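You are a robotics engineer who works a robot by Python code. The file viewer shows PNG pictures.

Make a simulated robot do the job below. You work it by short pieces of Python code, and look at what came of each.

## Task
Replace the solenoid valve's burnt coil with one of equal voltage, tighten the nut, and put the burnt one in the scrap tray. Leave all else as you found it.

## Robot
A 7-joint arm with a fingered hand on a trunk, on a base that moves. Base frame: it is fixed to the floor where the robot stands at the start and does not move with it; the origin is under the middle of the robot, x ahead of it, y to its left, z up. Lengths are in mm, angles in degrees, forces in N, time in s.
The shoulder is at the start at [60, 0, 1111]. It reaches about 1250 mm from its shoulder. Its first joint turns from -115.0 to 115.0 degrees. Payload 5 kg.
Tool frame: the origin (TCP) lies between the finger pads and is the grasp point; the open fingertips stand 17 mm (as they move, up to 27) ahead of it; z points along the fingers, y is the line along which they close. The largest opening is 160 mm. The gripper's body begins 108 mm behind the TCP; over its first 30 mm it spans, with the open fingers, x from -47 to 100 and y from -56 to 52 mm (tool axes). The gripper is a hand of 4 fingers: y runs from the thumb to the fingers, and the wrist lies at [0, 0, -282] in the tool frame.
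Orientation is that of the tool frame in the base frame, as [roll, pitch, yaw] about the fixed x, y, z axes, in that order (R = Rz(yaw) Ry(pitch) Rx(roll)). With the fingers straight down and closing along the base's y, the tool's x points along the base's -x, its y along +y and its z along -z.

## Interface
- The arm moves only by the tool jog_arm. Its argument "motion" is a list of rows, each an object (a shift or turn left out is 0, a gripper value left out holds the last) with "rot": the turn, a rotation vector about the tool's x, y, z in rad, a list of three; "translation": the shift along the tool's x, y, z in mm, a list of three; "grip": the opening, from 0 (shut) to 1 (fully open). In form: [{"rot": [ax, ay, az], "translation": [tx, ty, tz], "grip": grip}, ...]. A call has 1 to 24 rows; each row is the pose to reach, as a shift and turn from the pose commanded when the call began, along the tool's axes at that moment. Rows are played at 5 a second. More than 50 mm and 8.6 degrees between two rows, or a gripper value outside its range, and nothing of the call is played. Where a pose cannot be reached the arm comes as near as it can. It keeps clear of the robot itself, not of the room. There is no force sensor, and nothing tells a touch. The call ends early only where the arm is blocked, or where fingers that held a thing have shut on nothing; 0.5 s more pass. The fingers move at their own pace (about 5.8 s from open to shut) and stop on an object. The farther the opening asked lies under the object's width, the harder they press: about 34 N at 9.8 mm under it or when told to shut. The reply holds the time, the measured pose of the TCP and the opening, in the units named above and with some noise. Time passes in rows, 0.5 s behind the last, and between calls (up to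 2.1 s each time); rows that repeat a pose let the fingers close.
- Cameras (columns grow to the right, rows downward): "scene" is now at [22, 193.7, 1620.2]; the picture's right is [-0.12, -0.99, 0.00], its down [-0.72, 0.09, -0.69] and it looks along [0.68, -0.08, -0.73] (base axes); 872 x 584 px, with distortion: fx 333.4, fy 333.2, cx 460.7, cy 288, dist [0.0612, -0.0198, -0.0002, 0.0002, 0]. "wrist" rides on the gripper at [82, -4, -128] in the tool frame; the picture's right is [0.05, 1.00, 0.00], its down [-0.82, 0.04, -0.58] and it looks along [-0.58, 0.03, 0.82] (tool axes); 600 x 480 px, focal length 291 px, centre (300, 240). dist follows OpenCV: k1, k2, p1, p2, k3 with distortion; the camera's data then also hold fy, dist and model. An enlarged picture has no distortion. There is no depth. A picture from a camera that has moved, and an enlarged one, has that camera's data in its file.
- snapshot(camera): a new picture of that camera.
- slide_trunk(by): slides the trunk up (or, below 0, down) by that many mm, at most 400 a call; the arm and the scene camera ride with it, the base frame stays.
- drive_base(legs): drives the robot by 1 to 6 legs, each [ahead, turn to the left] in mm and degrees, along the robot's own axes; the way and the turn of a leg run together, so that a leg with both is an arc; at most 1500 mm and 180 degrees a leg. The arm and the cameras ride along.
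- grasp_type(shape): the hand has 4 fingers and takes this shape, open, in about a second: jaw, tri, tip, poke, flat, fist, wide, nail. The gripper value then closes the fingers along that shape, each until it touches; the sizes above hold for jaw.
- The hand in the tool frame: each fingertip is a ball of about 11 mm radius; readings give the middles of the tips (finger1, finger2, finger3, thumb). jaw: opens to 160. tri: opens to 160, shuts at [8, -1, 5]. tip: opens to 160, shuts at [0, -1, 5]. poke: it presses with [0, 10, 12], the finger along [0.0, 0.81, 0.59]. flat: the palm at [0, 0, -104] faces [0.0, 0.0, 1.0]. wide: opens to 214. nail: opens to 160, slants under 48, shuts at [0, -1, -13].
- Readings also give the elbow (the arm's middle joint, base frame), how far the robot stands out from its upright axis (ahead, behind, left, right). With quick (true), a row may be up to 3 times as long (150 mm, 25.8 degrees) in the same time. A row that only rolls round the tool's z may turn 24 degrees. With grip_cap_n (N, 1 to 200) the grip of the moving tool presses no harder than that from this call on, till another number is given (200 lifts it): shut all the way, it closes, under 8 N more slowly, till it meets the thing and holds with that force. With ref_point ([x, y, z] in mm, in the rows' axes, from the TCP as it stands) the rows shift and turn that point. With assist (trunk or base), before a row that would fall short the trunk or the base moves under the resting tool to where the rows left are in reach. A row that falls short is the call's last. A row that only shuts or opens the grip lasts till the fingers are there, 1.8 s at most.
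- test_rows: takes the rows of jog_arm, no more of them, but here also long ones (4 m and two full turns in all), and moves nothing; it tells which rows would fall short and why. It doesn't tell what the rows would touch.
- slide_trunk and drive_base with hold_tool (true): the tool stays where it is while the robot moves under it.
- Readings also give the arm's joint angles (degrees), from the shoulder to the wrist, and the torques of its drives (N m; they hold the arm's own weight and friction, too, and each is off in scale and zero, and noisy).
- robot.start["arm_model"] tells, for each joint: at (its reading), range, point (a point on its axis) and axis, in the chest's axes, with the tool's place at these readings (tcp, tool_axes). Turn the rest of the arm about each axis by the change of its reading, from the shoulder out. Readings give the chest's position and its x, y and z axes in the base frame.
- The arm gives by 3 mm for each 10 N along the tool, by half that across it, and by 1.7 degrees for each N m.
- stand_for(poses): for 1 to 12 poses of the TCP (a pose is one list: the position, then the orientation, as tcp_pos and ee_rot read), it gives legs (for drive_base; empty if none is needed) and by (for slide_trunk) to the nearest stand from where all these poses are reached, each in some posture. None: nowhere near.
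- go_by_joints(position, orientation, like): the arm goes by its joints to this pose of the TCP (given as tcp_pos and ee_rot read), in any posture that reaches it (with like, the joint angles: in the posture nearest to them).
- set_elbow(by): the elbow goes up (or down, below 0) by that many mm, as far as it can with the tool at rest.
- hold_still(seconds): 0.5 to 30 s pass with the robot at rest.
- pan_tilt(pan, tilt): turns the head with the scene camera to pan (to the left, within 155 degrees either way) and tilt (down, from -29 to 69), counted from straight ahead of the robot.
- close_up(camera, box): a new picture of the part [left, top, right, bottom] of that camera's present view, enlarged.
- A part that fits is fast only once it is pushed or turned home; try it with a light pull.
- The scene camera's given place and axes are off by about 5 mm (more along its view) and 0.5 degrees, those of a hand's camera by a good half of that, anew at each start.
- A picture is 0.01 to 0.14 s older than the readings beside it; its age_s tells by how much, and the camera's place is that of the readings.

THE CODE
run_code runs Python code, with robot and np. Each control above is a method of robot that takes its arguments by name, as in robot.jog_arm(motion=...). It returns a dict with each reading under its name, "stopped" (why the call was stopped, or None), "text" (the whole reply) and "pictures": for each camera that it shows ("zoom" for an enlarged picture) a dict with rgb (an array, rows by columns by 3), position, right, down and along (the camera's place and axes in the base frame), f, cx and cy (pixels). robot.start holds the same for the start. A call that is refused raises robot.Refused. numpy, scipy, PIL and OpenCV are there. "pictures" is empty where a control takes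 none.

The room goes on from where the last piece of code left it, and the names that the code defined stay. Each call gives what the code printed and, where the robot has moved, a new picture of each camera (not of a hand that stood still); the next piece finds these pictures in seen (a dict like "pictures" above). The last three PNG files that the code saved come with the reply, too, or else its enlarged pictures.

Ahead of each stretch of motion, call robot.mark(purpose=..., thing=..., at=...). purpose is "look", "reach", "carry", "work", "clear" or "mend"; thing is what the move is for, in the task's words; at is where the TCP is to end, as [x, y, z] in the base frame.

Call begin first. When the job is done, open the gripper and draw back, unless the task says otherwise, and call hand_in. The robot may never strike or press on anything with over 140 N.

Request:
begin()

```text
The code runs in /workdir/runs/start0.
time: 0.0
tcp_pos: [451.6, 450.4, 1088.5]
ee_rot: [180.0, -0.1, -180.0]
width: 159.9
shape: jaw
fingertips: [[29.5, 89.8, 7.2], [0.1, 89.3, 7.1], [-30.4, 89.8, 6.5], [0.1, -92.0, 4.2]]
joint angles: [-28.5, 17.9, 24.6, 105.4, -8.6, 58.6, -33.4]
joint torques: [-0.59, -33.86, 3.49, -18.08, 0.04, -0.15, 0.12]
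elbow: [222.3, 107.9, 1575.2]
trunk travel left (down, up): [-466.0, 524.0]
robot x, y, heading: [0.2, -3.1, 0.2]
stands out: [517.0, 310.0, 553.0, 350.0]
chest position: [-0.0, -0.2, 1111.4]
chest axes: [[1.0, 0.0, -0.0001], [0.0, 1.0, -0.0002], [0.0001, 0.0002, 1.0]]
head pan, tilt: [-6.9, 46.6]
at 0 s; pictures: scene, wrist
```

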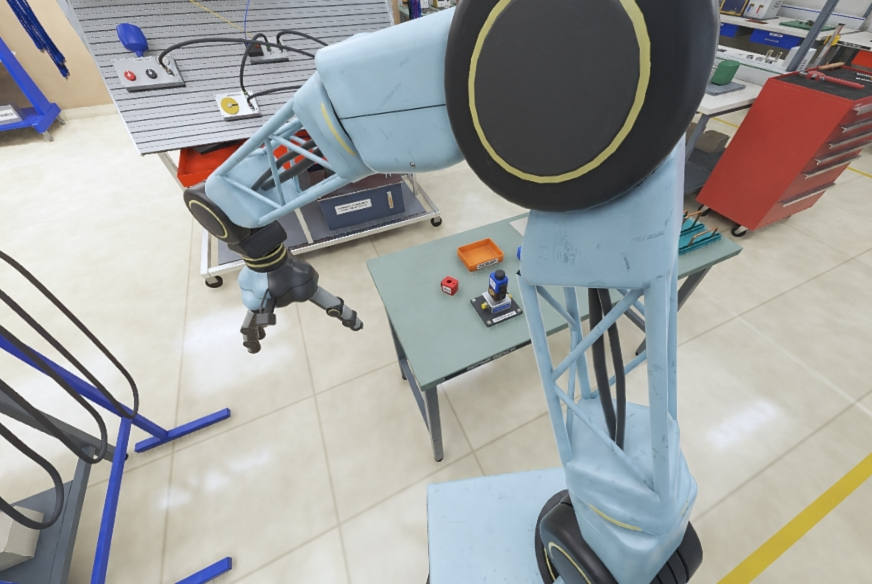

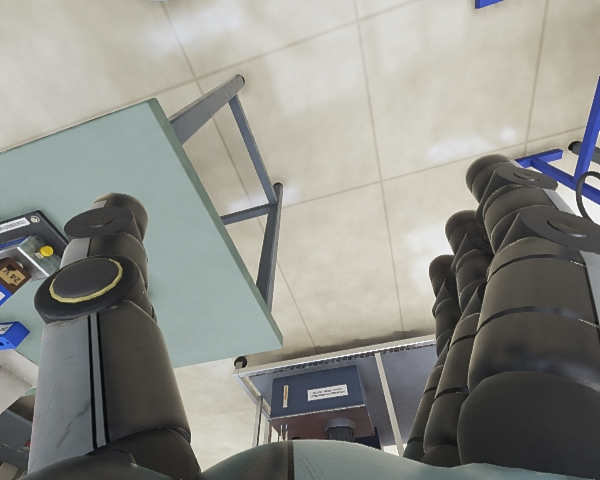

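```python
import numpy as np, cv2
from PIL import Image
print(robot.start.keys())
print(robot.start["arm_model"])
r=robot.close_up(camera="scene", box=[420,220,560,340])
p=r['pictures']; print(p.keys()); print({k:v for k,v in p['zoom'].items() if k!='rgb'}, p['zoom']['rgb'].shape)
Image.fromarray(p['zoom']['rgb']).save('a.png')
z1=p['zoom']
r=robot.close_up(camera="wrist", box=[0,190,160,370])
z2=r['pictures']['zoom']
Image.fromarray(z2['rgb']).save('b.png')
print({k:v for k,v in robot.start['pictures']['scene'].items() if k!='rgb'})
```

```text
dict_keys(['stopped', 'text', 'time', 'tcp_pos', 'ee_rot', 'width', 'shape', 'fingertips', 'joint angles', 'joint torques', 'elbow', 'trunk travel left (down, up)', 'robot x, y, heading', 'stands out', 'chest position', 'chest axes', 'head pan, tilt', 'pictures', 'arm_model'])
{'at': [-28.53, 17.86, 24.62, 105.37, -8.61, 58.6, -33.39], 'range': [[-112.0, 112.0], [-18.0, 155.0], [-147.0, 147.0], [2.0, 147.0], [-164.0, 164.0], [-115.0, 115.0], [-172.0, 172.0]], 'point': [[59.9, -0.2, -99.9], [59.9, -0.2, 0.1], [100.3, 21.7, 142.6], [218.7, 106.5, 463.2], [305.6, 226.6, 422.9], [452.8, 449.9, 259.6], [452.8, 449.9, 189.6]], 'axis': [[0.0001, 0.0002, -1.0], [-0.4777, 0.8785, 0.0002], [0.2694, 0.1463, 0.9519], [-0.7826, 0.6092, 0.1279], [0.4697, 0.7128, -0.5209], [-0.8349, 0.5503, 0.0001], [0.0, 0.0002, -1.0]], 'slides': [False, False, False, False, False, False, False], 'tcp': [452.8, 450.0, -22.1], 'tool_axes': [[-1.0, 0.0, 0.0], [0.0, 1.0, 0.0002], [0.0, 0.0002, -1.0]]}
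dict_keys(['zoom'])
{'position': array([  22. ,  193.7, 1620.2]), 'right': array([-1.202e-01, -9.928e-01,  2.000e-04]), 'down': array([-0.7214,  0.0872, -0.687 ]), 'along': array([ 0.682 , -0.0827, -0.7267]), 'f': 1623.9, 'cx': 294.5, 'cy': 330.3, 'age_s': 0.096} (583, 872, 3)
{'position': array([  22. ,  193.7, 1620.2]), 'right': array([-1.202e-01, -9.928e-01,  2.000e-04]), 'down': array([-0.7214,  0.0872, -0.687 ]), 'along': array([ 0.682 , -0.0827, -0.7267]), 'f': 333.4, 'cx': 460.7, 'cy': 288.0, 'fy': 333.2, 'dist': array([ 0.0612, -0.0198, -0.0002,  0.0002,  0.    ]), 'model': 'radial', 'age_s': 0.096}
at 0 s; pictures: a.png, b.png
```

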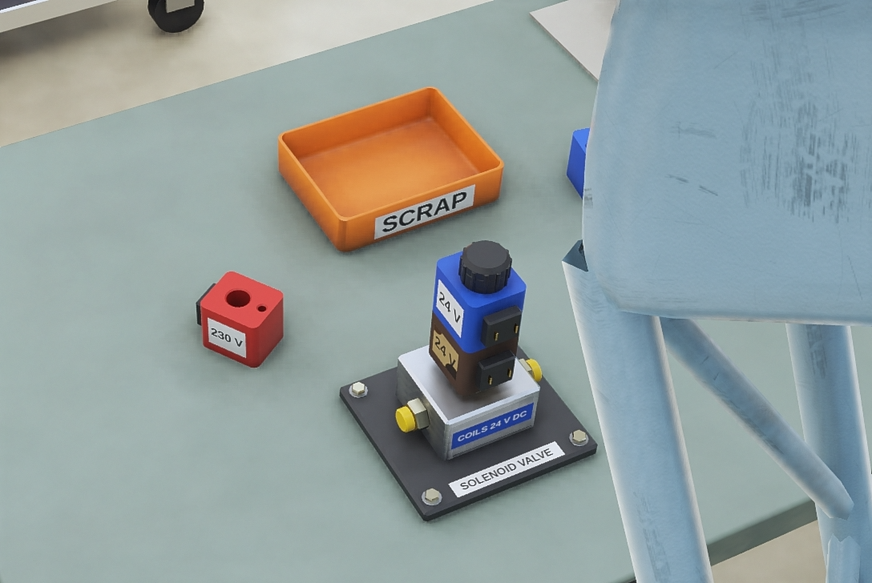

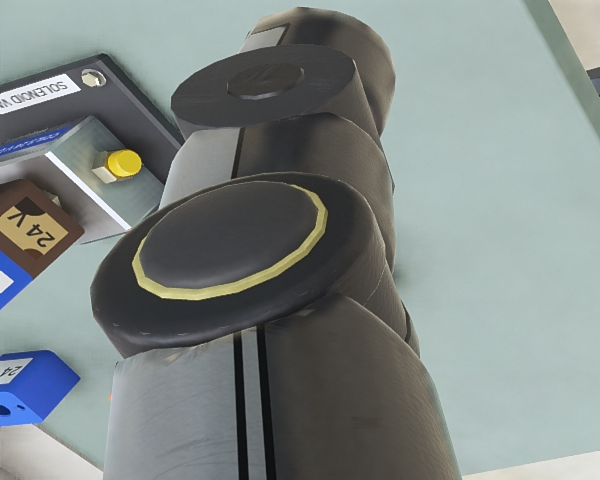

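```python
def zoom(cam,box,name):
    r=robot.close_up(camera=cam, box=box)
    z=r['pictures']['zoom']; Image.fromarray(z['rgb']).save(name); return z
zv=zoom('scene',[462,262,534,332],'a.png')
zr=zoom('scene',[430,268,470,302],'b.png')
zt=zoom('scene',[480,180,760,400],'c.png')
for z in (zv,zr,zt): print({k:v for k,v in z.items() if k!='rgb'}, z['rgb'].shape)
```

```text
{'position': array([  22. ,  193.7, 1620.2]), 'right': array([-1.202e-01, -9.928e-01,  2.000e-04]), 'down': array([-0.7214,  0.0872, -0.687 ]), 'along': array([ 0.682 , -0.0827, -0.7267]), 'f': 2778.9, 'cx': 125.7, 'cy': 216.5, 'age_s': 0.096} (583, 872, 3)
{'position': array([  22. ,  193.7, 1620.2]), 'right': array([-1.202e-01, -9.928e-01,  2.000e-04]), 'down': array([-0.7214,  0.0872, -0.687 ]), 'along': array([ 0.682 , -0.0827, -0.7267]), 'f': 5118.2, 'cx': 600.0, 'cy': 337.2, 'age_s': 0.096} (583, 872, 3)
{'position': array([  22. ,  193.7, 1620.2]), 'right': array([-1.202e-01, -9.928e-01,  2.000e-04]), 'down': array([-0.7214,  0.0872, -0.687 ]), 'along': array([ 0.682 , -0.0827, -0.7267]), 'f': 889.6, 'cx': 24.7, 'cy': 286.3, 'age_s': 0.096} (583, 872, 3)
at 0 s; pictures: a.png, b.png, c.png
```

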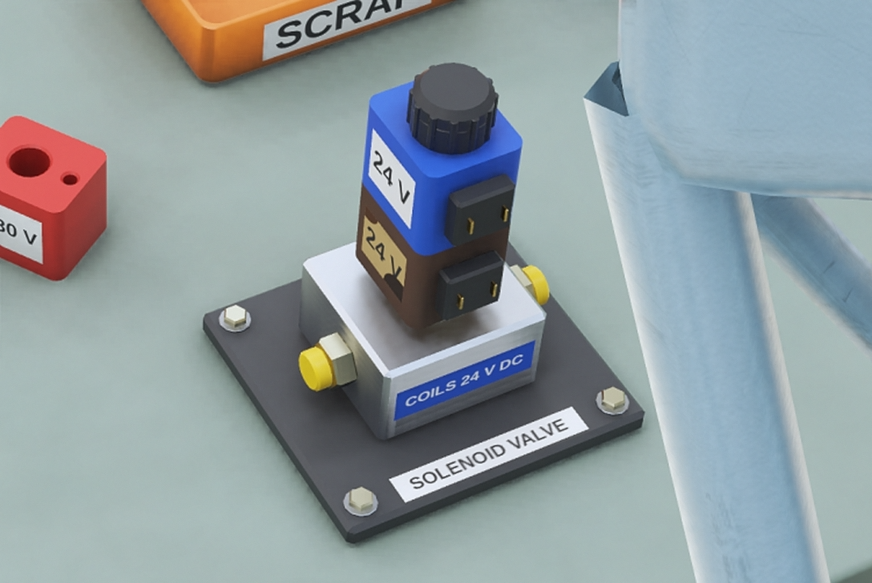

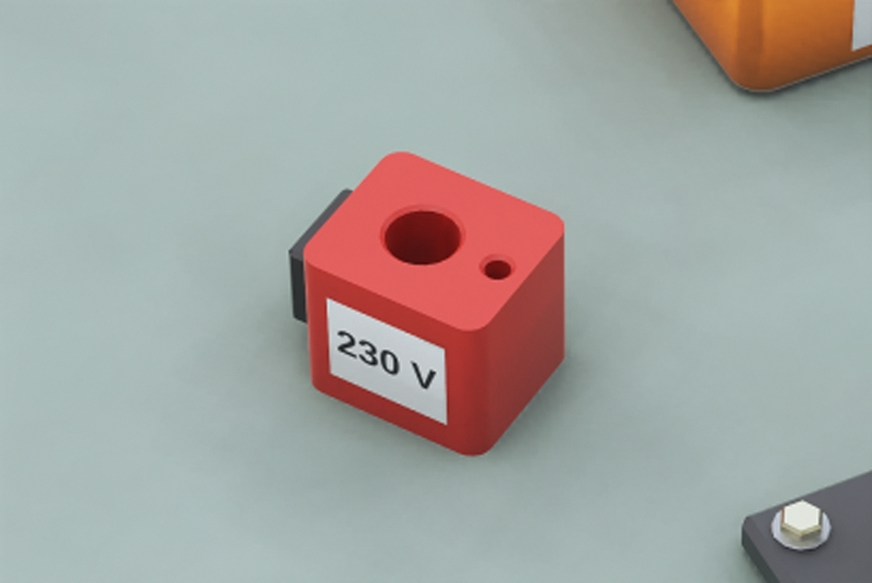

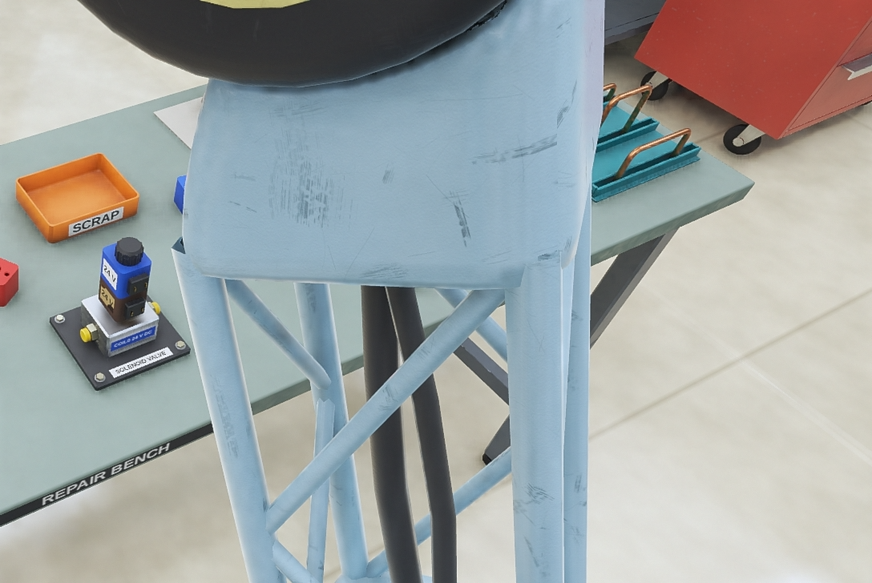

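```python
from scipy.spatial.transform import Rotation as Rot
np.set_printoptions(precision=2,suppress=True)
def ray(c,u,v):
    if 'dist' in c and c.get('dist') is not None:
        K=np.array([[c['f'],0,c['cx']],[0,c.get('fy',c['f']),c['cy']],[0,0,1.]])
        x,y=cv2.undistortPoints(np.array([[[u,v]]],float),K,np.array(c['dist'],float))[0,0]
    else:
        x=(u-c['cx'])/c['f']; y=(v-c['cy'])/c['f']
    d=np.array(c['right'])*x+np.array(c['down'])*y+np.array(c['along'])
    return np.array(c['position'],float), d/np.linalg.norm(d)
def onz(c,u,v,z):
    o,d=ray(c,u,v); return o+d*(z-o[2])/d[2]
def tri(*obs):
    A=np.zeros((3,3));b=np.zeros(3);R=[ray(*o) for o in obs]
    for o,d in R:
        M=np.eye(3)-np.outer(d,d);A+=M;b+=M@o
    p=np.linalg.solve(A,b)
    return p,[round(float(np.linalg.norm(np.cross(p-o,d))),2) for o,d in R]
def proj(c,P):
    q=np.array(P,float)-np.array(c['position']); 
    x=q@np.array(c['right']);y=q@np.array(c['down']);z=q@np.array(c['along'])
    x=x/z;y=y/z
    if c.get('dist') is not None:
        k1,k2,p1,p2,k3=c['dist'];r2=x*x+y*y;s=1+k1*r2+k2*r2**2+k3*r2**3
        x,y=x*s+2*p1*x*y+p2*(r2+2*x*x), y*s+p1*(r2+2*y*y)+2*p2*x*y
    return np.stack([c['cx']+c['f']*x,c['cy']+c.get('fy',c['f'])*y],-1)
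print(tri((zv,361,497),(z2,92,78)))
print(tri((zv,314,372),(z2,125,164)))
print(tri((zv,386,373),(z2,47,153)))
S0=robot.start['pictures']['scene'];W0=robot.start['pictures']['wrist']
print('corner near',tri((S0,421,387),(W0,156,98)))
print('corner far',tri((S0,366,261),(W0,283,346)))
print({k:v for k,v in W0.items() if k!='rgb'})
```

```text
(array([632.63,  32.98, 812.94]), [2.54, 2.54])
(array([681.4 ,  43.45, 830.82]), [4.49, 4.49])
(array([660.7 ,  21.3 , 850.08]), [3.61, 3.61])
corner near (array([454.98, 250.84, 778.36]), [4.64, 4.64])
corner far (array([998.56, 435.82, 777.55]), [3.73, 3.73])
{'position': array([ 369.5,  447.7, 1215.8]), 'right': array([-0.05,  1.  , -0.  ]), 'down': array([0.81, 0.04, 0.58]), 'along': array([ 0.58,  0.03, -0.82]), 'f': 290.9, 'cx': 300.0, 'cy': 240.0, 'age_s': 0.106}
at 0 s; pictures: none, as the robot has not moved
```

```python
np.set_printoptions(precision=3,suppress=True)
print({k:v for k,v in W0.items() if k!='rgb'})
zp=800
c=[onz(zv,*p,zp) for p in [(201,316),(351,536),(647,413)]]
print(c, np.linalg.norm(c[0]-c[1]),np.linalg.norm(c[2]-c[1]))
print(np.degrees(np.arctan2(*(c[0]-c[1])[[1,0]])),np.degrees(np.arctan2(*(c[2]-c[1])[[1,0]])))
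ctr=(c[0]+c[2])/2; print(ctr)
for z in range(900,1000,10): print(z,onz(zv,454,90,z), np.linalg.norm(onz(zv,411,90,z)-onz(zv,498,90,z)))
for z in (835,):
    print([onz(zr,*p,z) for p in [(395,145),(570,215),(478,337),(300,258),(422,235),(497,267)]])
print([onz(z1,*p,820) for p in [(277,135),(432,86),(505,164),(342,222)]])
print(onz(z1,575,130,835), onz(z1,531,13,790))
print([onz(S0,*p,790) for p in [(421,387),(366,261),(743,249)]])
```

```text
{'position': array([ 369.5,  447.7, 1215.8]), 'right': array([-0.051,  0.999, -0.001]), 'down': array([0.815, 0.042, 0.578]), 'along': array([ 0.577,  0.029, -0.816]), 'f': 290.9, 'cx': 300.0, 'cy': 240.0, 'age_s': 0.106}
[array([734.797,  77.454, 800.   ]), array([621.94 ,  37.772, 800.   ]), array([665.726, -84.315, 800.   ])] 119.62938839653704 129.70085310064002
19.372555729606475 -70.27014207327544
[700.261  -3.43  800.   ]
900 [747.623 -17.532 900.   ] 32.42644866994181
910 [737.547 -14.599 910.   ] 31.976206394602475
920 [727.472 -11.666 920.   ] 31.52596411926309
930 [717.397  -8.733 930.   ] 31.07572184392373
940 [707.321  -5.8   940.   ] 30.625479568584332
950 [697.246  -2.867 950.   ] 30.175237293244933
960 [687.171   0.066 960.   ] 29.724995017905535
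970 [677.095   2.999 970.   ] 29.27475274256619
980 [667.02    5.932 980.   ] 28.824510467226833
990 [656.945   8.865 990.   ] 28.37426819188743
[array([821.758, 141.933, 835.   ]), array([795.736, 106.411, 835.   ]), array([762.05 , 129.907, 835.   ]), array([789.796, 165.347, 835.   ]), array([793.54 , 138.731, 835.   ]), array([782.057, 123.731, 835.   ])]
[array([978.712,  91.217, 820.   ]), array([1023.773,  -37.223,  820.   ]), array([924.585, -74.923, 820.   ]), array([875.93 ,  55.543, 820.   ])]
[ 939.661 -130.378  835.   ] [1150.707 -148.684  790.   ]
[array([453.425, 247.828, 790.   ]), array([979.248, 429.718, 790.   ]), array([ 873.123, -965.931,  790.   ])]
at 0 s; pictures: none, as the robot has not moved
```

```python
r=robot.snapshot(camera='wrist'); print(r.keys()); print(r['text'])
r=robot.test_rows(motion=[{"translation":[-248,-453,140],"rot":[0,0,0]}]); print(r['text'])
```

```text
dict_keys(['stopped', 'text', 'taken', 'pictures'])
taken
every row is in reach
fingertips at the last pose, as now bent (base frame): [[671.0, 87.0, 942.0], [701.0, 87.0, 942.0], [731.0, 87.0, 942.0], [701.0, -95.0, 945.0]]
at 0 s; pictures: scene, wrist
```

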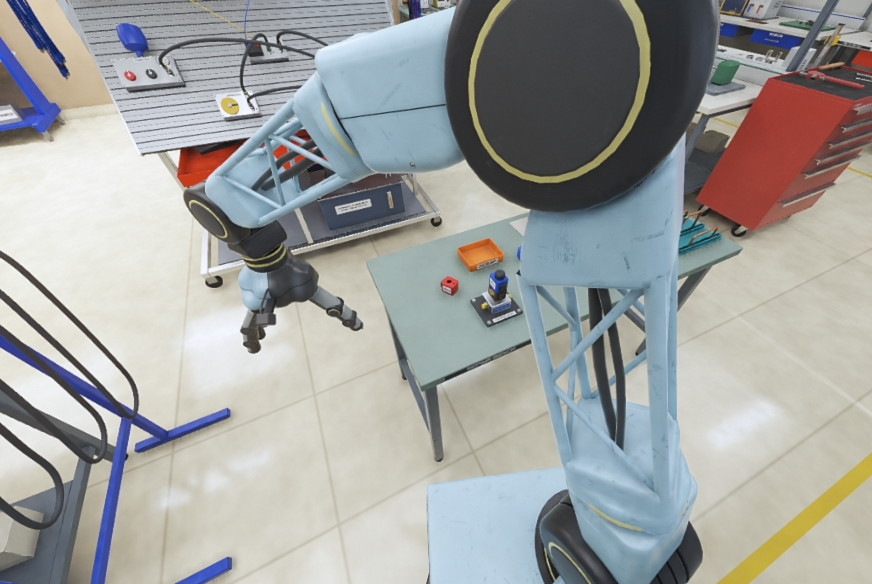

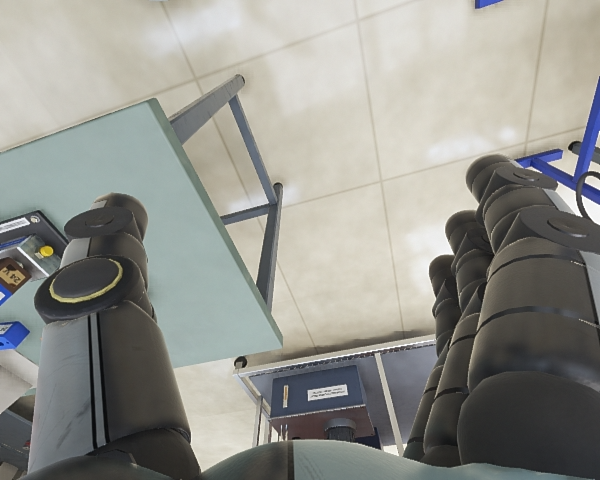

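```python
D=np.diag([-1.,1,-1])
def RY(psi): return Rot.from_euler('z',psi,degrees=True).as_matrix()@D
cmd={'p':np.array([452.8,450.0,1089.2]),'psi':0.0,'R':RY(0),'g':160.}
LOG=[]
def show(r):
    print('t',r['time'],'stopped',r['stopped'],'tcp',r['tcp_pos'],'rot',r['ee_rot'],'w',r['width'])
    print('  cmd',cmd['p'],round(cmd['psi'],2),'q',r['joint angles'],'\n  tau',r['joint torques'],'\n  tips',np.array(r['fingertips']).tolist(),'chest',r['chest position'])
def rows_from(poses):
    rows=[]
    for P in poses:
        p,psi,g=P[:3]
        R=RY(psi) if len(P)<4 or P[3] is None else P[3]
        row={'translation':[float(v) for v in cmd['R'].T@(np.array(p,float)-cmd['p'])]}
        if len(P)<4 and np.allclose(cmd['R'],RY(cmd['psi']),atol=1e-9):
            a=-np.radians(psi-cmd['psi']); a=(a+np.pi)%(2*np.pi)-np.pi
            row['rot']=[0.,0.,float(a)]
        else:
            row['rot']=[float(v) for v in Rot.from_matrix(cmd['R'].T@R).as_rotvec()]
        if g is not None: row['grip']=float(np.clip(g/160,0,1))
        rows.append(row)
    return rows
def play(poses,quiet=False,**kw):
    global last
    r=robot.jog_arm(motion=rows_from(poses),**kw)
    P=poses[-1]
    cmd['p']=np.array(P[0],float);cmd['psi']=P[1];cmd['R']=RY(P[1]) if len(P)<4 or P[3] is None else P[3]
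    for q in poses:
        if q[2] is not None: cmd['g']=q[2]
    last=r;LOG.append((dict(cmd),{k:v for k,v in r.items() if k!='pictures'}))
    if not quiet: show(r)
    if r['stopped']: print('STOPPED',r['text'])
    return r
def line(p0,psi0,p1,psi1,g=None,step=40,dpsi=8,n=None,ease=False):
    p0=np.array(p0,float);p1=np.array(p1,float)
    k=1.5 if ease else 1
    if n is None: n=max(1,int(np.ceil(k*np.linalg.norm(p1-p0)/step)),int(np.ceil(k*abs(psi1-psi0)/dpsi)))
    out=[]
    for i in range(1,n+1):
        s=i/n
        if ease: s=3*s*s-2*s**3
        out.append((p0+(p1-p0)*s,psi0+(psi1-psi0)*s,g))
    return out
def to(p,psi=None,g=None,**kw): return line(cmd['p'],cmd['psi'],p,cmd['psi'] if psi is None else psi,g,**kw)
VIEWS={}
def keep(name,r=None):
    r=r or last
    VIEWS[name]={'pics':r['pictures'],'tcp':np.array(r['tcp_pos']),'rot':np.array(r['ee_rot']),'cmd':dict(cmd),'tips':np.array(r['fingertips'])}
keep('start',robot.start)
robot.mark(purpose='reach',thing='nut',at=[699,-3,945])
r=robot.grasp_type(shape='tip'); show(r)
r=play(to([650,50,1070],-25,step=48,ease=True))
keep('w1')
```

```text
t 0.9 stopped None tcp [451.6, 450.4, 1088.5] rot [180.0, -0.1, -180.0] w 159.9
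  cmd [ 452.8  450.  1089.2] 0.0 q [-28.5, 17.9, 24.6, 105.4, -8.6, 58.6, -33.4] 
  tau [-0.58, -34.25, 3.52, -18.07, 0.12, -0.22, 0.06] 
  tips [[30.6, 122.0, -12.9], [0.1, 89.3, 7.1], [-29.2, 121.8, -11.8], [0.5, -93.2, 3.8]] chest [-0.0, -0.2, 1111.4]
t 4.2 stopped None tcp [651.1, 50.8, 1069.7] rot [-179.9, 0.1, 155.0] w 159.9
  cmd [ 650.   50. 1070.] -25.0 q [2.2, 17.3, 8.4, 107.2, -3.1, 55.6, -57.4] 
  tau [-1.23, -34.61, 1.4, -17.77, 0.08, -0.03, 0.1] 
  tips [[30.2, 123.1, -15.0], [0.2, 89.9, 6.2], [-30.2, 123.6, -15.4], [0.5, -93.2, 3.8]] chest [0.1, -0.6, 1111.5]
at 4 s; pictures: scene, wrist
```

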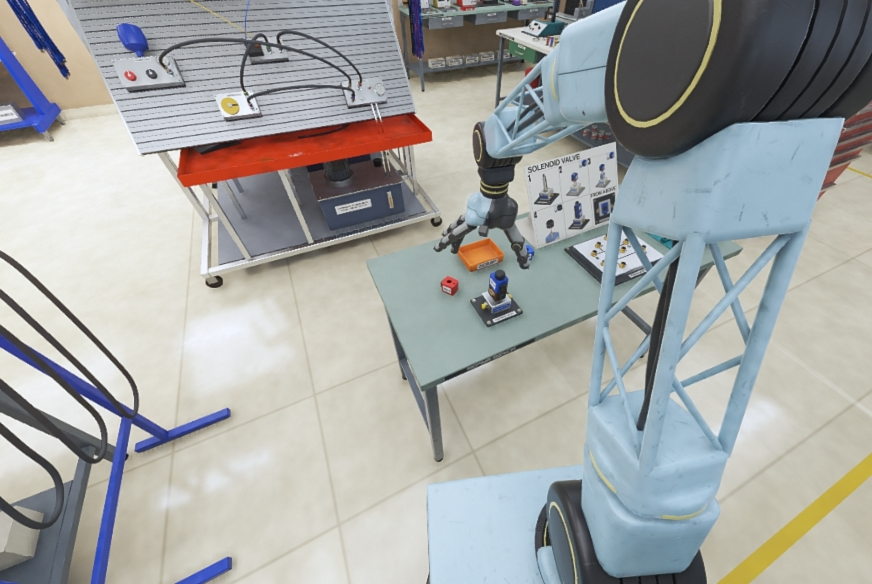

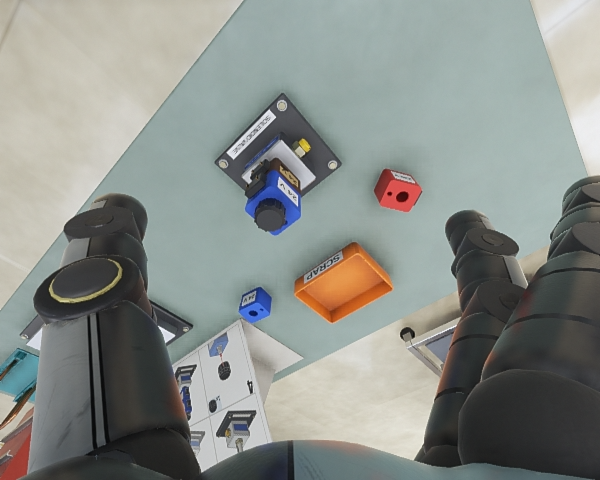

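```python
zc=zoom('scene',[520,138,630,252],'a.png')
w1b=zoom('wrist',[225,280,285,328],'b.png')
w1v=zoom('wrist',[190,85,370,245],'c.png')
w1t=zoom('wrist',[220,160,440,336],'t.png')
zc=zoom('scene',[520,138,630,252],'a.png')
Image.fromarray(w1b['rgb']).save('b.png');Image.fromarray(w1v['rgb']).save('c.png')
```

```text
at 4 s; pictures: a.png, b.png, c.png
```

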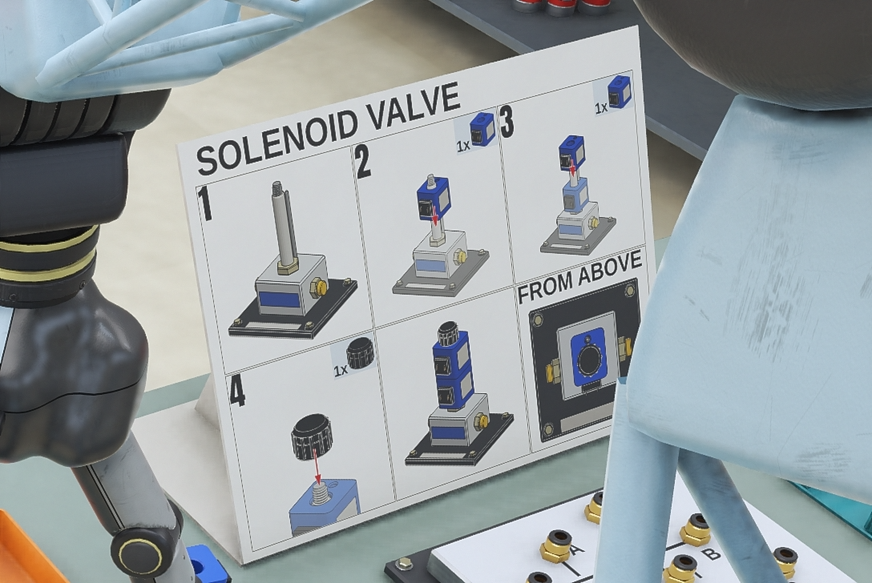

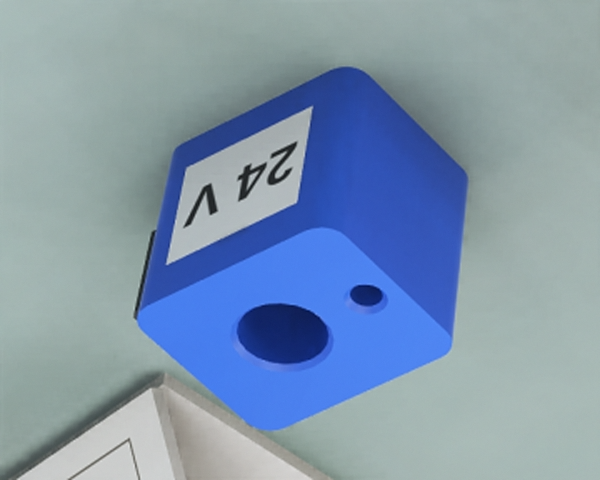

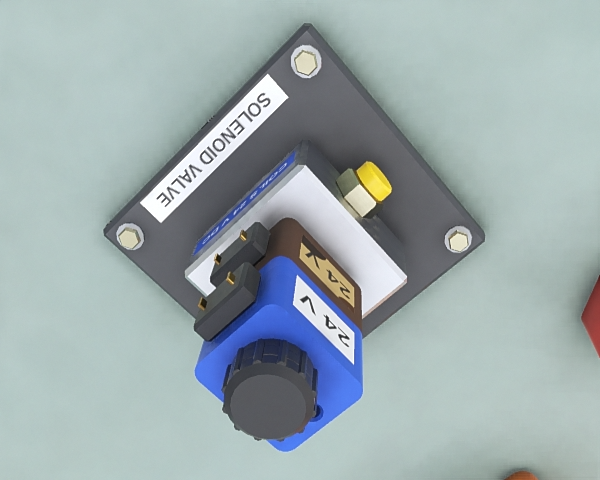

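```python
_=zoom('scene',[525,168,590,210],'a.png')
_=zoom('scene',[530,198,595,245],'b.png')
_=zoom('scene',[585,188,620,226],'c.png')
```

```text
at 4 s; pictures: a.png, b.png, c.png
```

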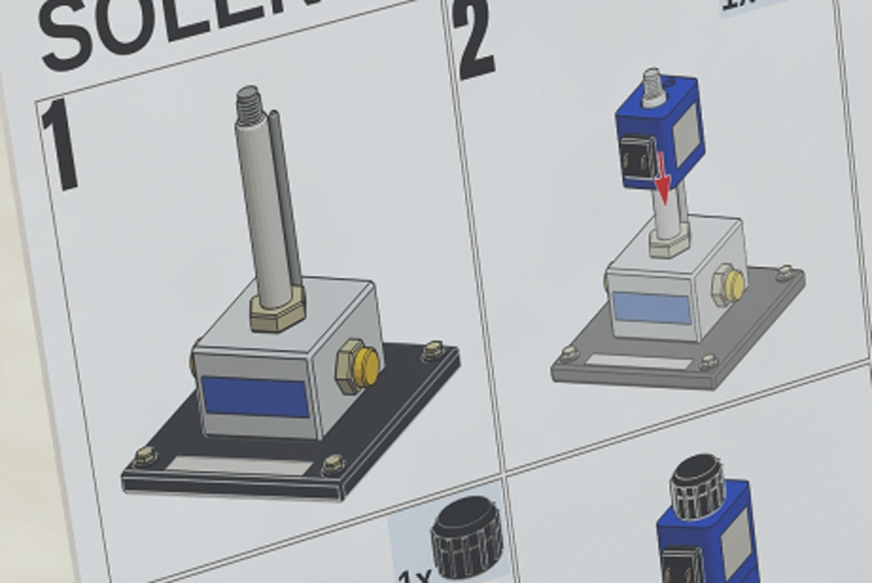

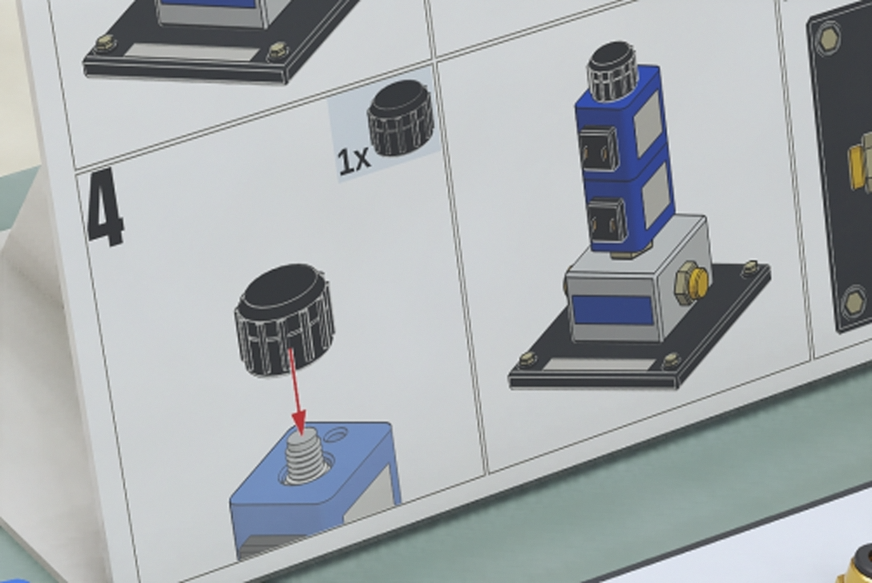

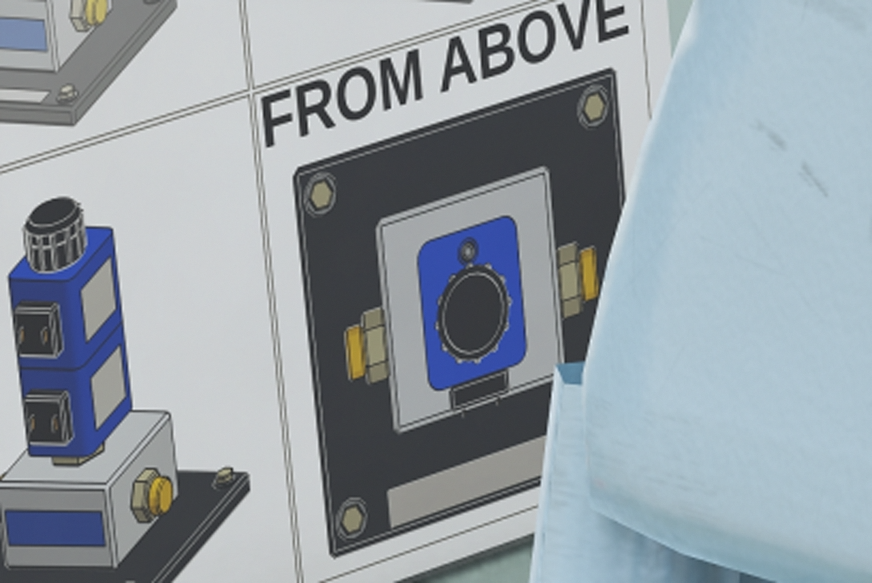

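```python
print('nut',tri((zv,454,90),(w1v,268,400)))
print('Bnl',tri((zv,361,497),(w1v,306,62)), tri((z2,92,78),(w1v,306,62)))
print('Bnr',tri((zv,613,397),(w1v,127,237)))
print('Bfl',tri((zv,235,315),(w1v,459,240)))
print({k:v for k,v in w1v.items() if k!='rgb'})
print({k:v for k,v in VIEWS['w1']['pics']['wrist'].items() if k!='rgb'})
print({k:v for k,v in VIEWS['w1']['pics']['scene'].items() if k!='rgb'})
sv1=zoom('scene',[468,266,528,330],'a.png')
print({k:v for k,v in sv1.items() if k!='rgb'})
Image.fromarray(w1t['rgb']).save('b.png')
```

```text
nut (array([702.037,  -4.44 , 945.333]), [0.2, 0.2])
Bnl (array([631.992,  33.066, 809.584]), [0.22, 0.22]) (array([631.954,  34.747, 816.878]), [1.19, 1.19])
Bnr (array([668.892, -72.036, 808.42 ]), [1.37, 1.37])
Bfl (array([728.218,  66.332, 806.769]), [1.2, 1.2])
{'position': array([ 573. ,   80.6, 1196.4]), 'right': array([0.375, 0.927, 0.001]), 'down': array([ 0.755, -0.306,  0.579]), 'along': array([ 0.537, -0.217, -0.815]), 'f': 872.8, 'cx': 360.0, 'cy': 465.0, 'age_s': 0.089}
Traceback (most recent call last):
  File "code9", line 7, in <module>
    print({k:v for k,v in VIEWS['w1']['pics']['wrist'].items() if k!='rgb'})
                          ~~~~~~~~~~~~~~~~~~~^^^^^^^^^
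KeyError: 'wrist'
at 4 s; pictures: none, as the robot has not moved
```

```python
print(last['pictures'].keys())
sv1=zoom('scene',[468,266,528,330],'a.png')
print({k:v for k,v in sv1.items() if k!='rgb'})
Image.fromarray(w1t['rgb']).save('b.png')
w1n=zoom('wrist',[225,160,325,240],'c.png')
w1full=robot.snapshot(camera='wrist')['pictures']['wrist']
def campose_in_tool(c,tcp,rot):
    R=Rot.from_euler('xyz',rot,degrees=True).as_matrix()
    C=np.stack([c['right'],c['down'],c['along']],1)
    return R.T@(c['position']-tcp), R.T@C
np.set_printoptions(precision=4,suppress=True)
print(campose_in_tool(W0,VIEWS['start']['tcp'],VIEWS['start']['rot']))
print(campose_in_tool(w1v,VIEWS['w1']['tcp'],VIEWS['w1']['rot']))
print(campose_in_tool(w1n,VIEWS['w1']['tcp'],VIEWS['w1']['rot']))
print(campose_in_tool(w1v,cmd['p'],[180,0,155]))
```

```text
dict_keys([])
{'position': array([  22.1,  193.1, 1620.3]), 'right': array([-0.12 , -0.993, -0.   ]), 'down': array([-0.722,  0.087, -0.687]), 'along': array([ 0.682, -0.083, -0.727]), 'f': 3040.1, 'cx': 96.6, 'cy': 200.3, 'age_s': 0.112}
(array([  82.3221,   -2.7   , -127.1565]), array([[ 0.0513, -0.814 , -0.5785],
       [ 0.9987,  0.0424,  0.0289],
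       [ 0.001 , -0.5792,  0.8151]]))
(array([  83.1554,   -6.2199, -126.8347]), array([[ 0.0516, -0.8152, -0.577 ],
       [ 0.9987,  0.0405,  0.0321],
       [-0.0028, -0.5778,  0.8162]]))
(array([  83.1554,   -6.2199, -126.8347]), array([[ 0.0516, -0.8152, -0.577 ],
       [ 0.9987,  0.0405,  0.0321],
       [-0.0028, -0.5778,  0.8162]]))
(array([  82.7178,   -4.8086, -126.4   ]), array([[ 0.0516, -0.8142, -0.5784],
       [ 0.9987,  0.0415,  0.0307],
       [-0.001 , -0.5792,  0.8152]]))
at 4 s; pictures: a.png, b.png, c.png
```

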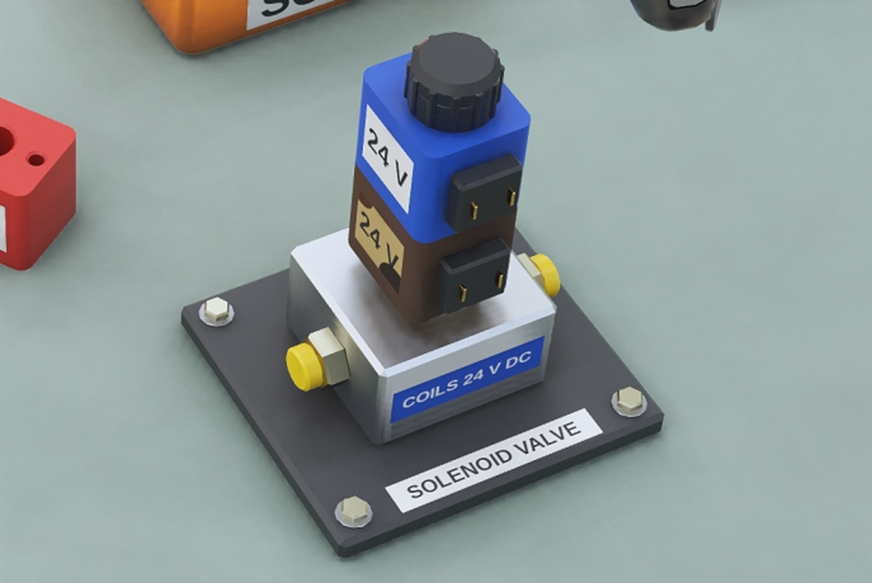

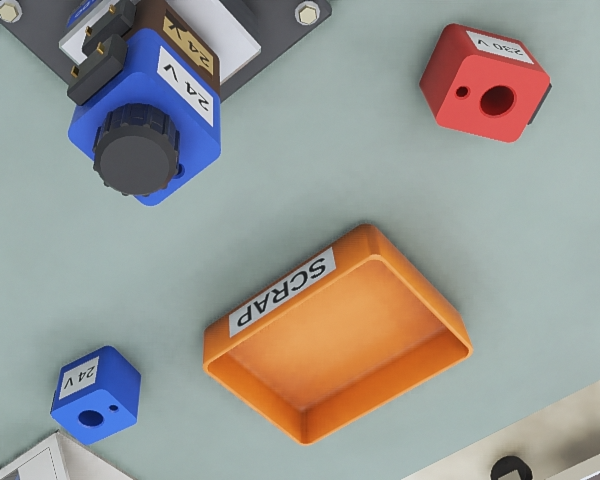

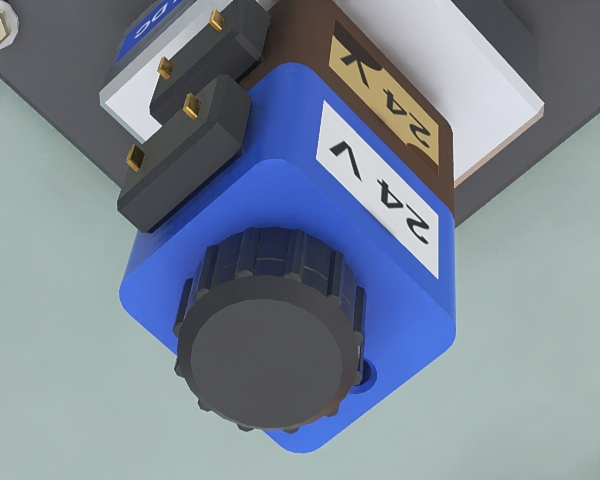

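```python
def box_around(cam,P,half):
    u,v=proj(cam,P); W,H=(cam['rgb'].shape[1],cam['rgb'].shape[0]); hw=half*W/H
    u=np.clip(u,hw,W-hw);v=np.clip(v,half,H-half)
    return [int(u-hw),int(v-half),int(u+hw),int(v+half)]
def snap(cam): return robot.snapshot(camera=cam)['pictures'][cam]
CAMLOG=[]
def wsnap():
    c=snap('wrist'); C=np.stack([c['right'],c['down'],c['along']],1)
    CAMLOG.append((np.array(c['position']),C,dict(cmd),np.array(last['tcp_pos']),np.array(last['ee_rot']),np.array(last['joint angles'])))
    print('cam in cmd tool',cmd['R'].T@(c['position']-cmd['p']),'in meas tool',campose_in_tool(c,np.array(last['tcp_pos']),last['ee_rot'])[0])
    return c
try:
    r=play(to([688,10,1020],-135,g=110,dpsi=14))
except robot.Refused as e:
    print('refused',e); r=play(to([688,10,1020],-135,g=110,dpsi=8.5))
w2full=wsnap()
w2v=zoom('wrist',box_around(w2full,[700,-4,860],100),'a.png')
w2n=zoom('wrist',box_around(w2full,[702,-4,925],50),'b.png')
sb2=zoom('scene',[510,232,555,268],'c.png')
```

```text
refused row 1 steps farther than a row can; nothing moved
t 7.4 stopped None tcp [686.5, 9.1, 1019.8] rot [-179.7, -0.1, 45.0] w 109.8
  cmd [ 688.   10. 1020.] -135.0 q [-10.7, 24.0, -12.6, 104.5, 6.7, 52.5, 40.1] 
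  tau [-1.17, -39.25, -1.55, -16.84, -0.01, -0.29, 0.06] 
  tips [[30.5, 124.5, -15.6], [-0.3, 65.1, 6.4], [-30.1, 125.1, -15.0], [0.3, -68.1, 3.2]] chest [-0.2, -0.4, 1111.5]
cam in cmd tool [  79.9031   -6.364  -126.4   ] in meas tool [  81.821    -6.6017 -126.4246]
at 7 s; pictures: scene, wrist, a.png, b.png, c.png
```

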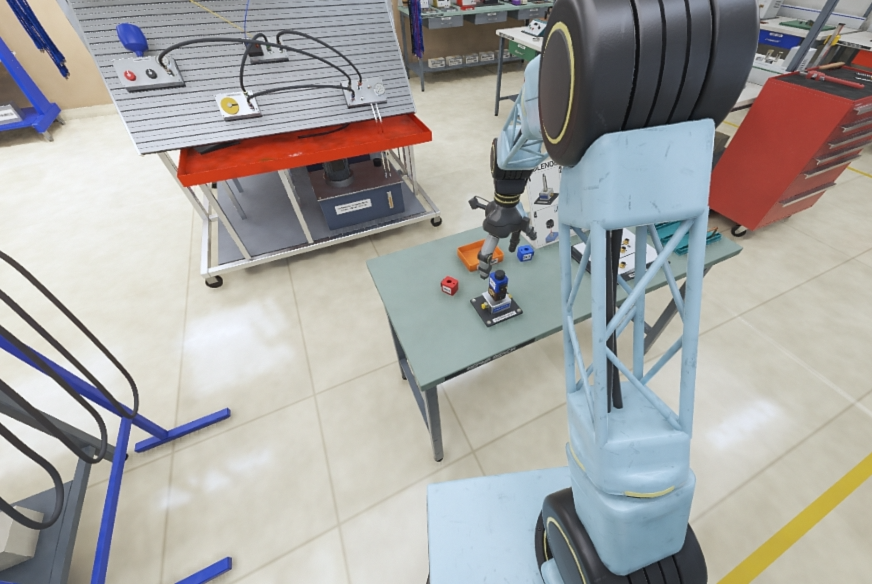

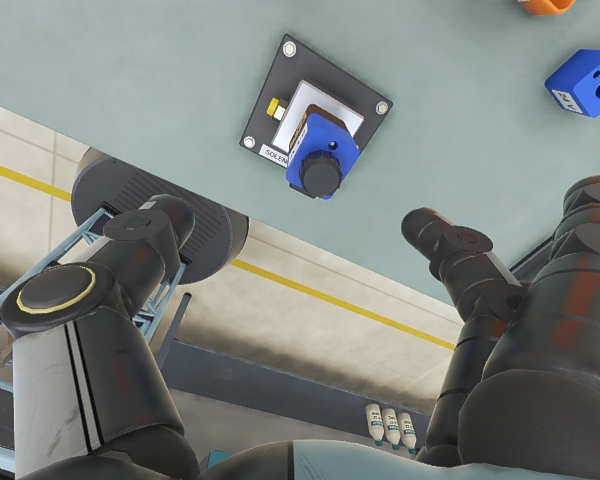

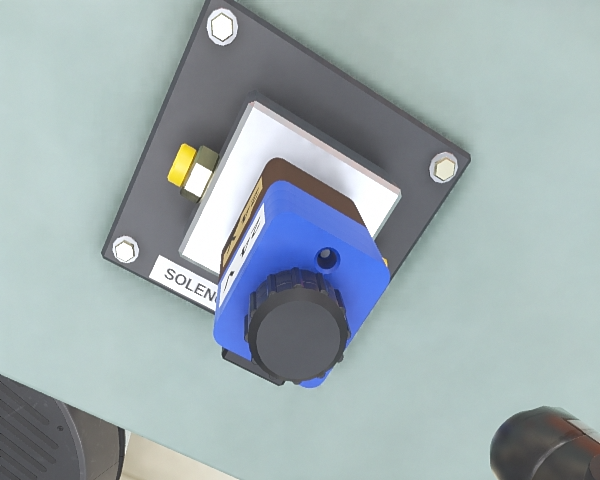

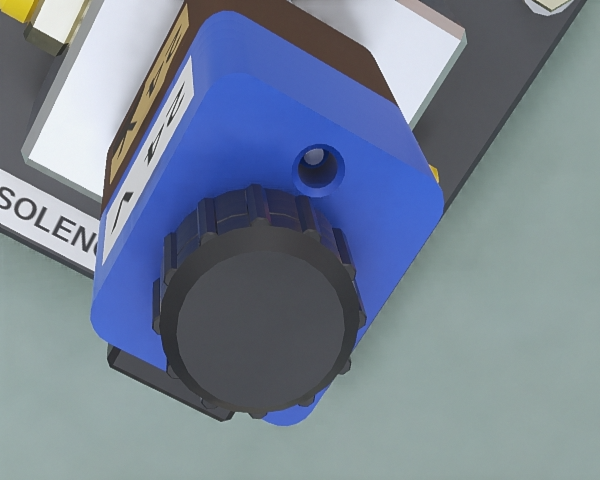

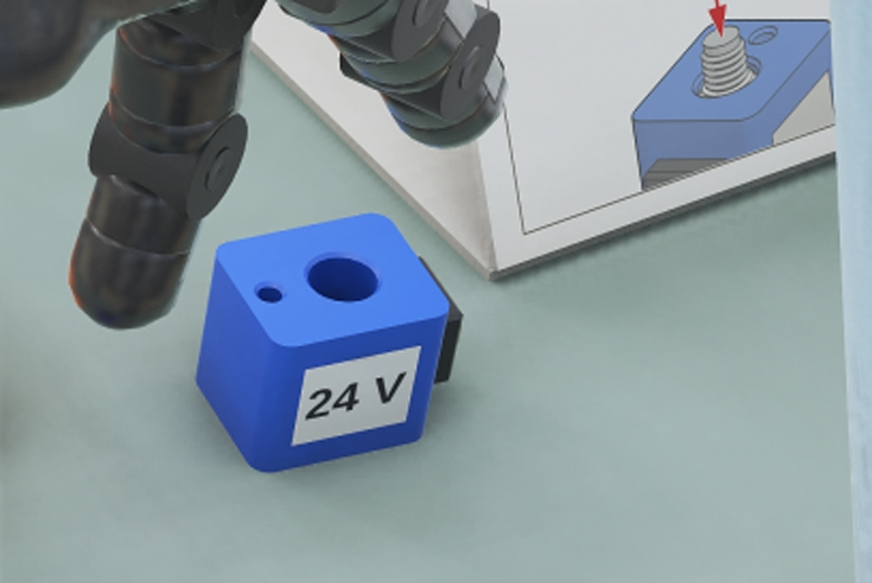

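```python
pn,e=tri((w1n,267,363),(w2n,260,329));print('nut',pn,e)
print('Bnl',tri((w2v,124,249),(w1v,306,62)))
print('Bfl',tri((w2v,222,26),(w1v,459,240)))
assert abs(pn[2]-945)<6
r=play(to([pn[0],pn[1],978],-250.5,g=50,dpsi=8.5))
w3full=wsnap()
w3v=zoom('wrist',box_around(w3full,[700,-4,860],120),'a.png')
w3n=zoom('wrist',box_around(w3full,[702,-4,935],70),'b.png')
s3=zoom('scene',[468,250,528,310],'c.png')
```

```text
nut [696.0053   0.9838 961.0216] [1.13, 1.13]
Bnl (array([630.7101,  36.1547, 818.4546]), [1.77, 1.77])
Bfl (array([723.9609,  69.2271, 818.5228]), [1.35, 1.35])
Traceback (most recent call last):
  File "code12", line 5, in <module>
    assert abs(pn[2]-945)<6
           ^^^^^^^^^^^^^^^^
AssertionError
at 7 s; pictures: none, as the robot has not moved
```

```python
def crop(c,pts,name,half=20,scale=8,cols=5):
    tiles=[]
    for (u,v) in pts:
        M=np.array([[scale,0,-(u-half)*scale],[0,scale,-(v-half)*scale]],float)
        t=cv2.warpAffine(np.ascontiguousarray(c['rgb']),M,(2*half*scale,2*half*scale),flags=cv2.INTER_CUBIC)
        m=half*scale
        cv2.line(t,(m-8,m),(m+8,m),(255,0,0),1);cv2.line(t,(m,m-8),(m,m+8),(255,0,0),1)
        cv2.putText(t,'%.1f,%.1f'%(u,v),(2,12),cv2.FONT_HERSHEY_SIMPLEX,0.4,(255,255,0),1)
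        tiles.append(t)
    while len(tiles)%cols: tiles.append(np.zeros_like(tiles[0]))
    im=np.vstack([np.hstack(tiles[i:i+cols]) for i in range(0,len(tiles),cols)])
    if name: Image.fromarray(im).save(name)
    return im
w2s=zoom('wrist',[480,0,600,125],'c.png')
OB={}
OB['sv1']=(sv1,'scene',{'Bnl':(353.5,507),'Bnr':(630,398.5),'Bfl':(217,308),'nut':(456,59),'Lnl':(403.5,513),'Lfl':(385,487.5),'Lnr':(603,432),'Lfr':(585,408.5),'Ttb':(366,104),'Ttf':(413,166),'Tbb':(362.5,151),'Tbf':(408,214)})
OB['w1v']=(w1v,'w1',{'Bnl':(306,62),'Bnr':(127,237),'Bfl':(459,240),'Lnl':(269,74),'Lfl':(289,97),'Lnr':(140.5,204),'Lfr':(160,223)})
OB['w1n']=(w1n,'w1',{'nut':(267,363),'Ttb':(438.5,278),'Ttf':(316,158),'Tbb':(438,215),'Tbf':(324,100)})
OB['w2v']=(w2v,'w2',{'Bnl':(124,249),'Bfl':(222,26),'Bfr':(446,168),'Lnl':(149,277),'Lfl':(159.5,255)})
OB['w2n']=(w2n,'w2',{'nut':(260,329),'Ttb':(194,95),'Tbb':(191,56),'Ttf':(104,265),'Tbf':(108,215)})
ims=[crop(OB[k][0],list(OB[k][2].values()),None,half=14,scale=6,cols=6) for k in OB]
Image.fromarray(np.vstack(ims[:2])).save('a.png');Image.fromarray(np.vstack(ims[2:])).save('b.png')
```

```text
at 7 s; pictures: c.png, a.png, b.png
```

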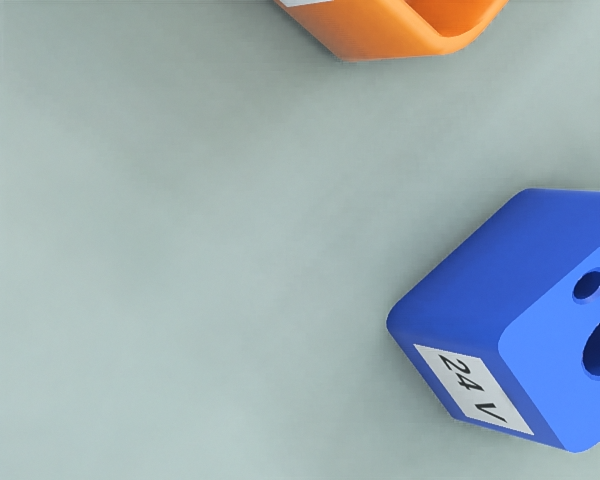

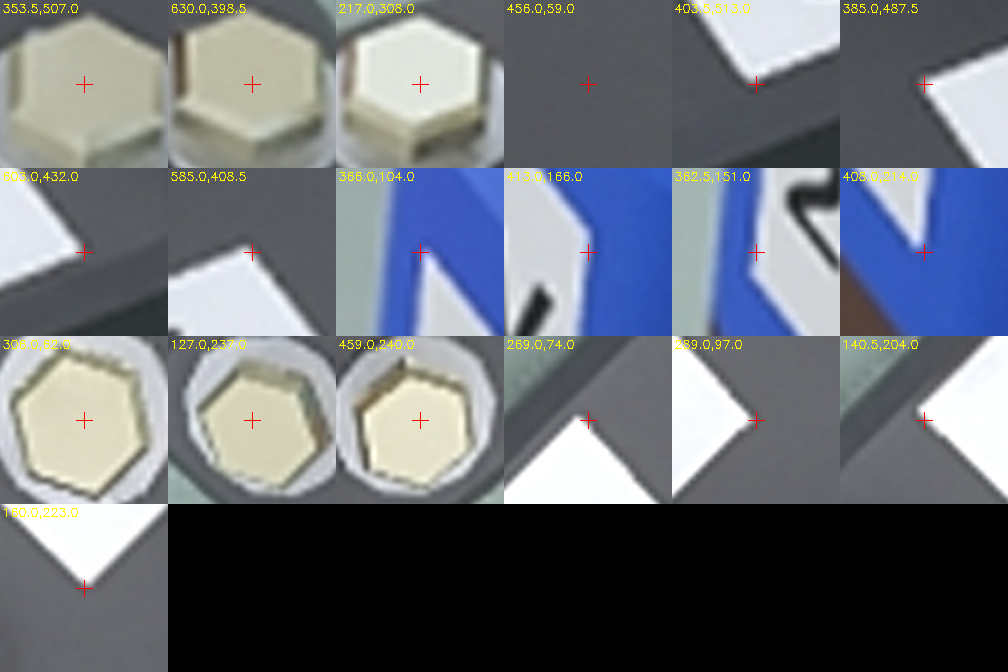

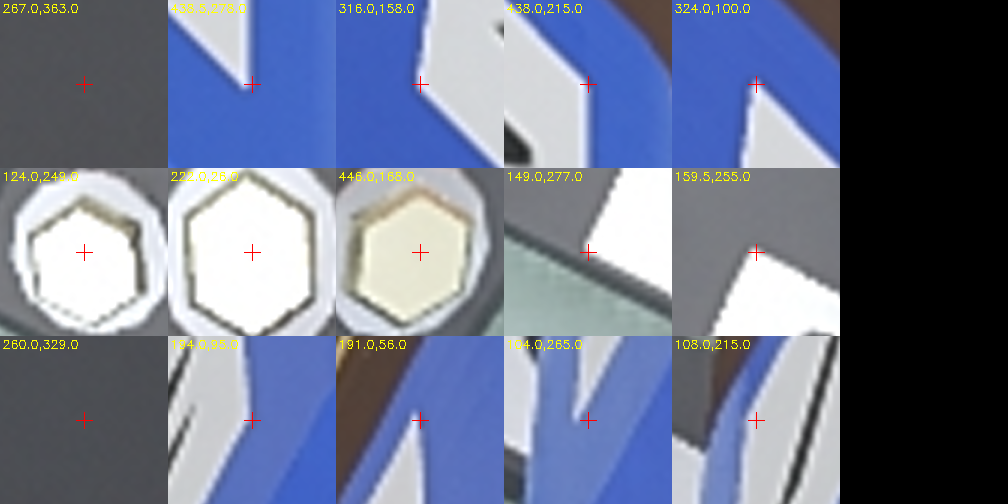

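```python
from scipy.optimize import least_squares
OB['sv1'][2].update({'Bnl':(354,505.6),'Bnr':(630,396),'Bfl':(216.3,305.2),'Lnl':(402.7,513.2),'Lnr':(603,431.3),'Lfr':(584.4,407.4),'Ttb':(366.4,104),'Ttf':(413.3,163),'Tbb':(361.8,154.5),'Tbf':(407.7,214)})
OB['w1v'][2].update({'Bnl':(305.2,63),'Bnr':(127.7,239.3),'Bfl':(458.5,241.4),'Lnl':(267.6,73),'Lfl':(288.6,97),'Lnr':(139.2,202.5),'Lfr':(160,222.8)})
OB['w1n'][2].update({'Ttb':(438,279.2),'Ttf':(316,159),'Tbb':(438,214.5),'Tbf':(323.3,100)})
OB['w2v'][2].update({'Bnl':(124.2,251.5),'Bfl':(221.7,26.5),'Bfr':(445,169.3),'Lnl':(149,276.5),'Lfl':(159,254.3)})
OB['w2n'][2].update({'Ttb':(194,94),'Tbb':(190.8,54.5),'Ttf':(101.7,265.5),'Tbf':(106.4,212)})
OB['sb2']=(sb2,'scene',{'Stb':(304,371),'Stf':(421,346),'Sbb':(291,446),'Sbf':(407,420),'Sh':(343,277),'Sp':(270,293),'card':(493,281)})
OB['w1b']=(w1b,'w1',{'Stb':(297,203),'Stf':(166,265),'Sbb':(313,106),'Sbf':(186,168),'Sh':(282,336),'Sp':(366,298),'card':(163,372)})
OB['w2s']=(w2s,'w2',{'Stb':(479,360),'Stf':(534,435),'Sbb':(413,344),'Sbf':(467,416)})
OB['zr']=(zr,'scene',{'Rh':(422,234),'Rp':(497,267),'Rtf':(326,297),'Rtb':(445,350),'Rbf':(331,372),'Rbb':(447,425)})
OB['w1t']=(w1t,'w1',{'Rh':(498,101),'Rp':(462,93),'Rtf':(533,64),'Rtb':(477,50),'Rbf':(519,42),'Rbb':(465,30),'Ctl':(336,269),'Cbl':(332,246),'Ctr':(230,338),'Cbr':(229,315)})
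OB['z1']=(z1,'scene',{'Ctl':(376,218),'Cbl':(374,239),'Ctr':(475,184),'Cbr':(472,206)})
OB['z2']=(z2,'w0',{'Bnl':(90,78),'Lnl':(69,73),'Lfl':(82,89)})
OB['S0']=(S0,'scene',{'Tn':(421,387),'Tf':(366,261)})
OB['W0']=(W0,'w0',{'Tn':(148,101),'Tf':(282,347)})
ims=[crop(OB[k][0],list(OB[k][2].values()),None,half=10,scale=6,cols=10) for k in list(OB)[5:]]
Image.fromarray(np.vstack(ims)).save('a.png')
```

```text
at 7 s; pictures: a.png
```

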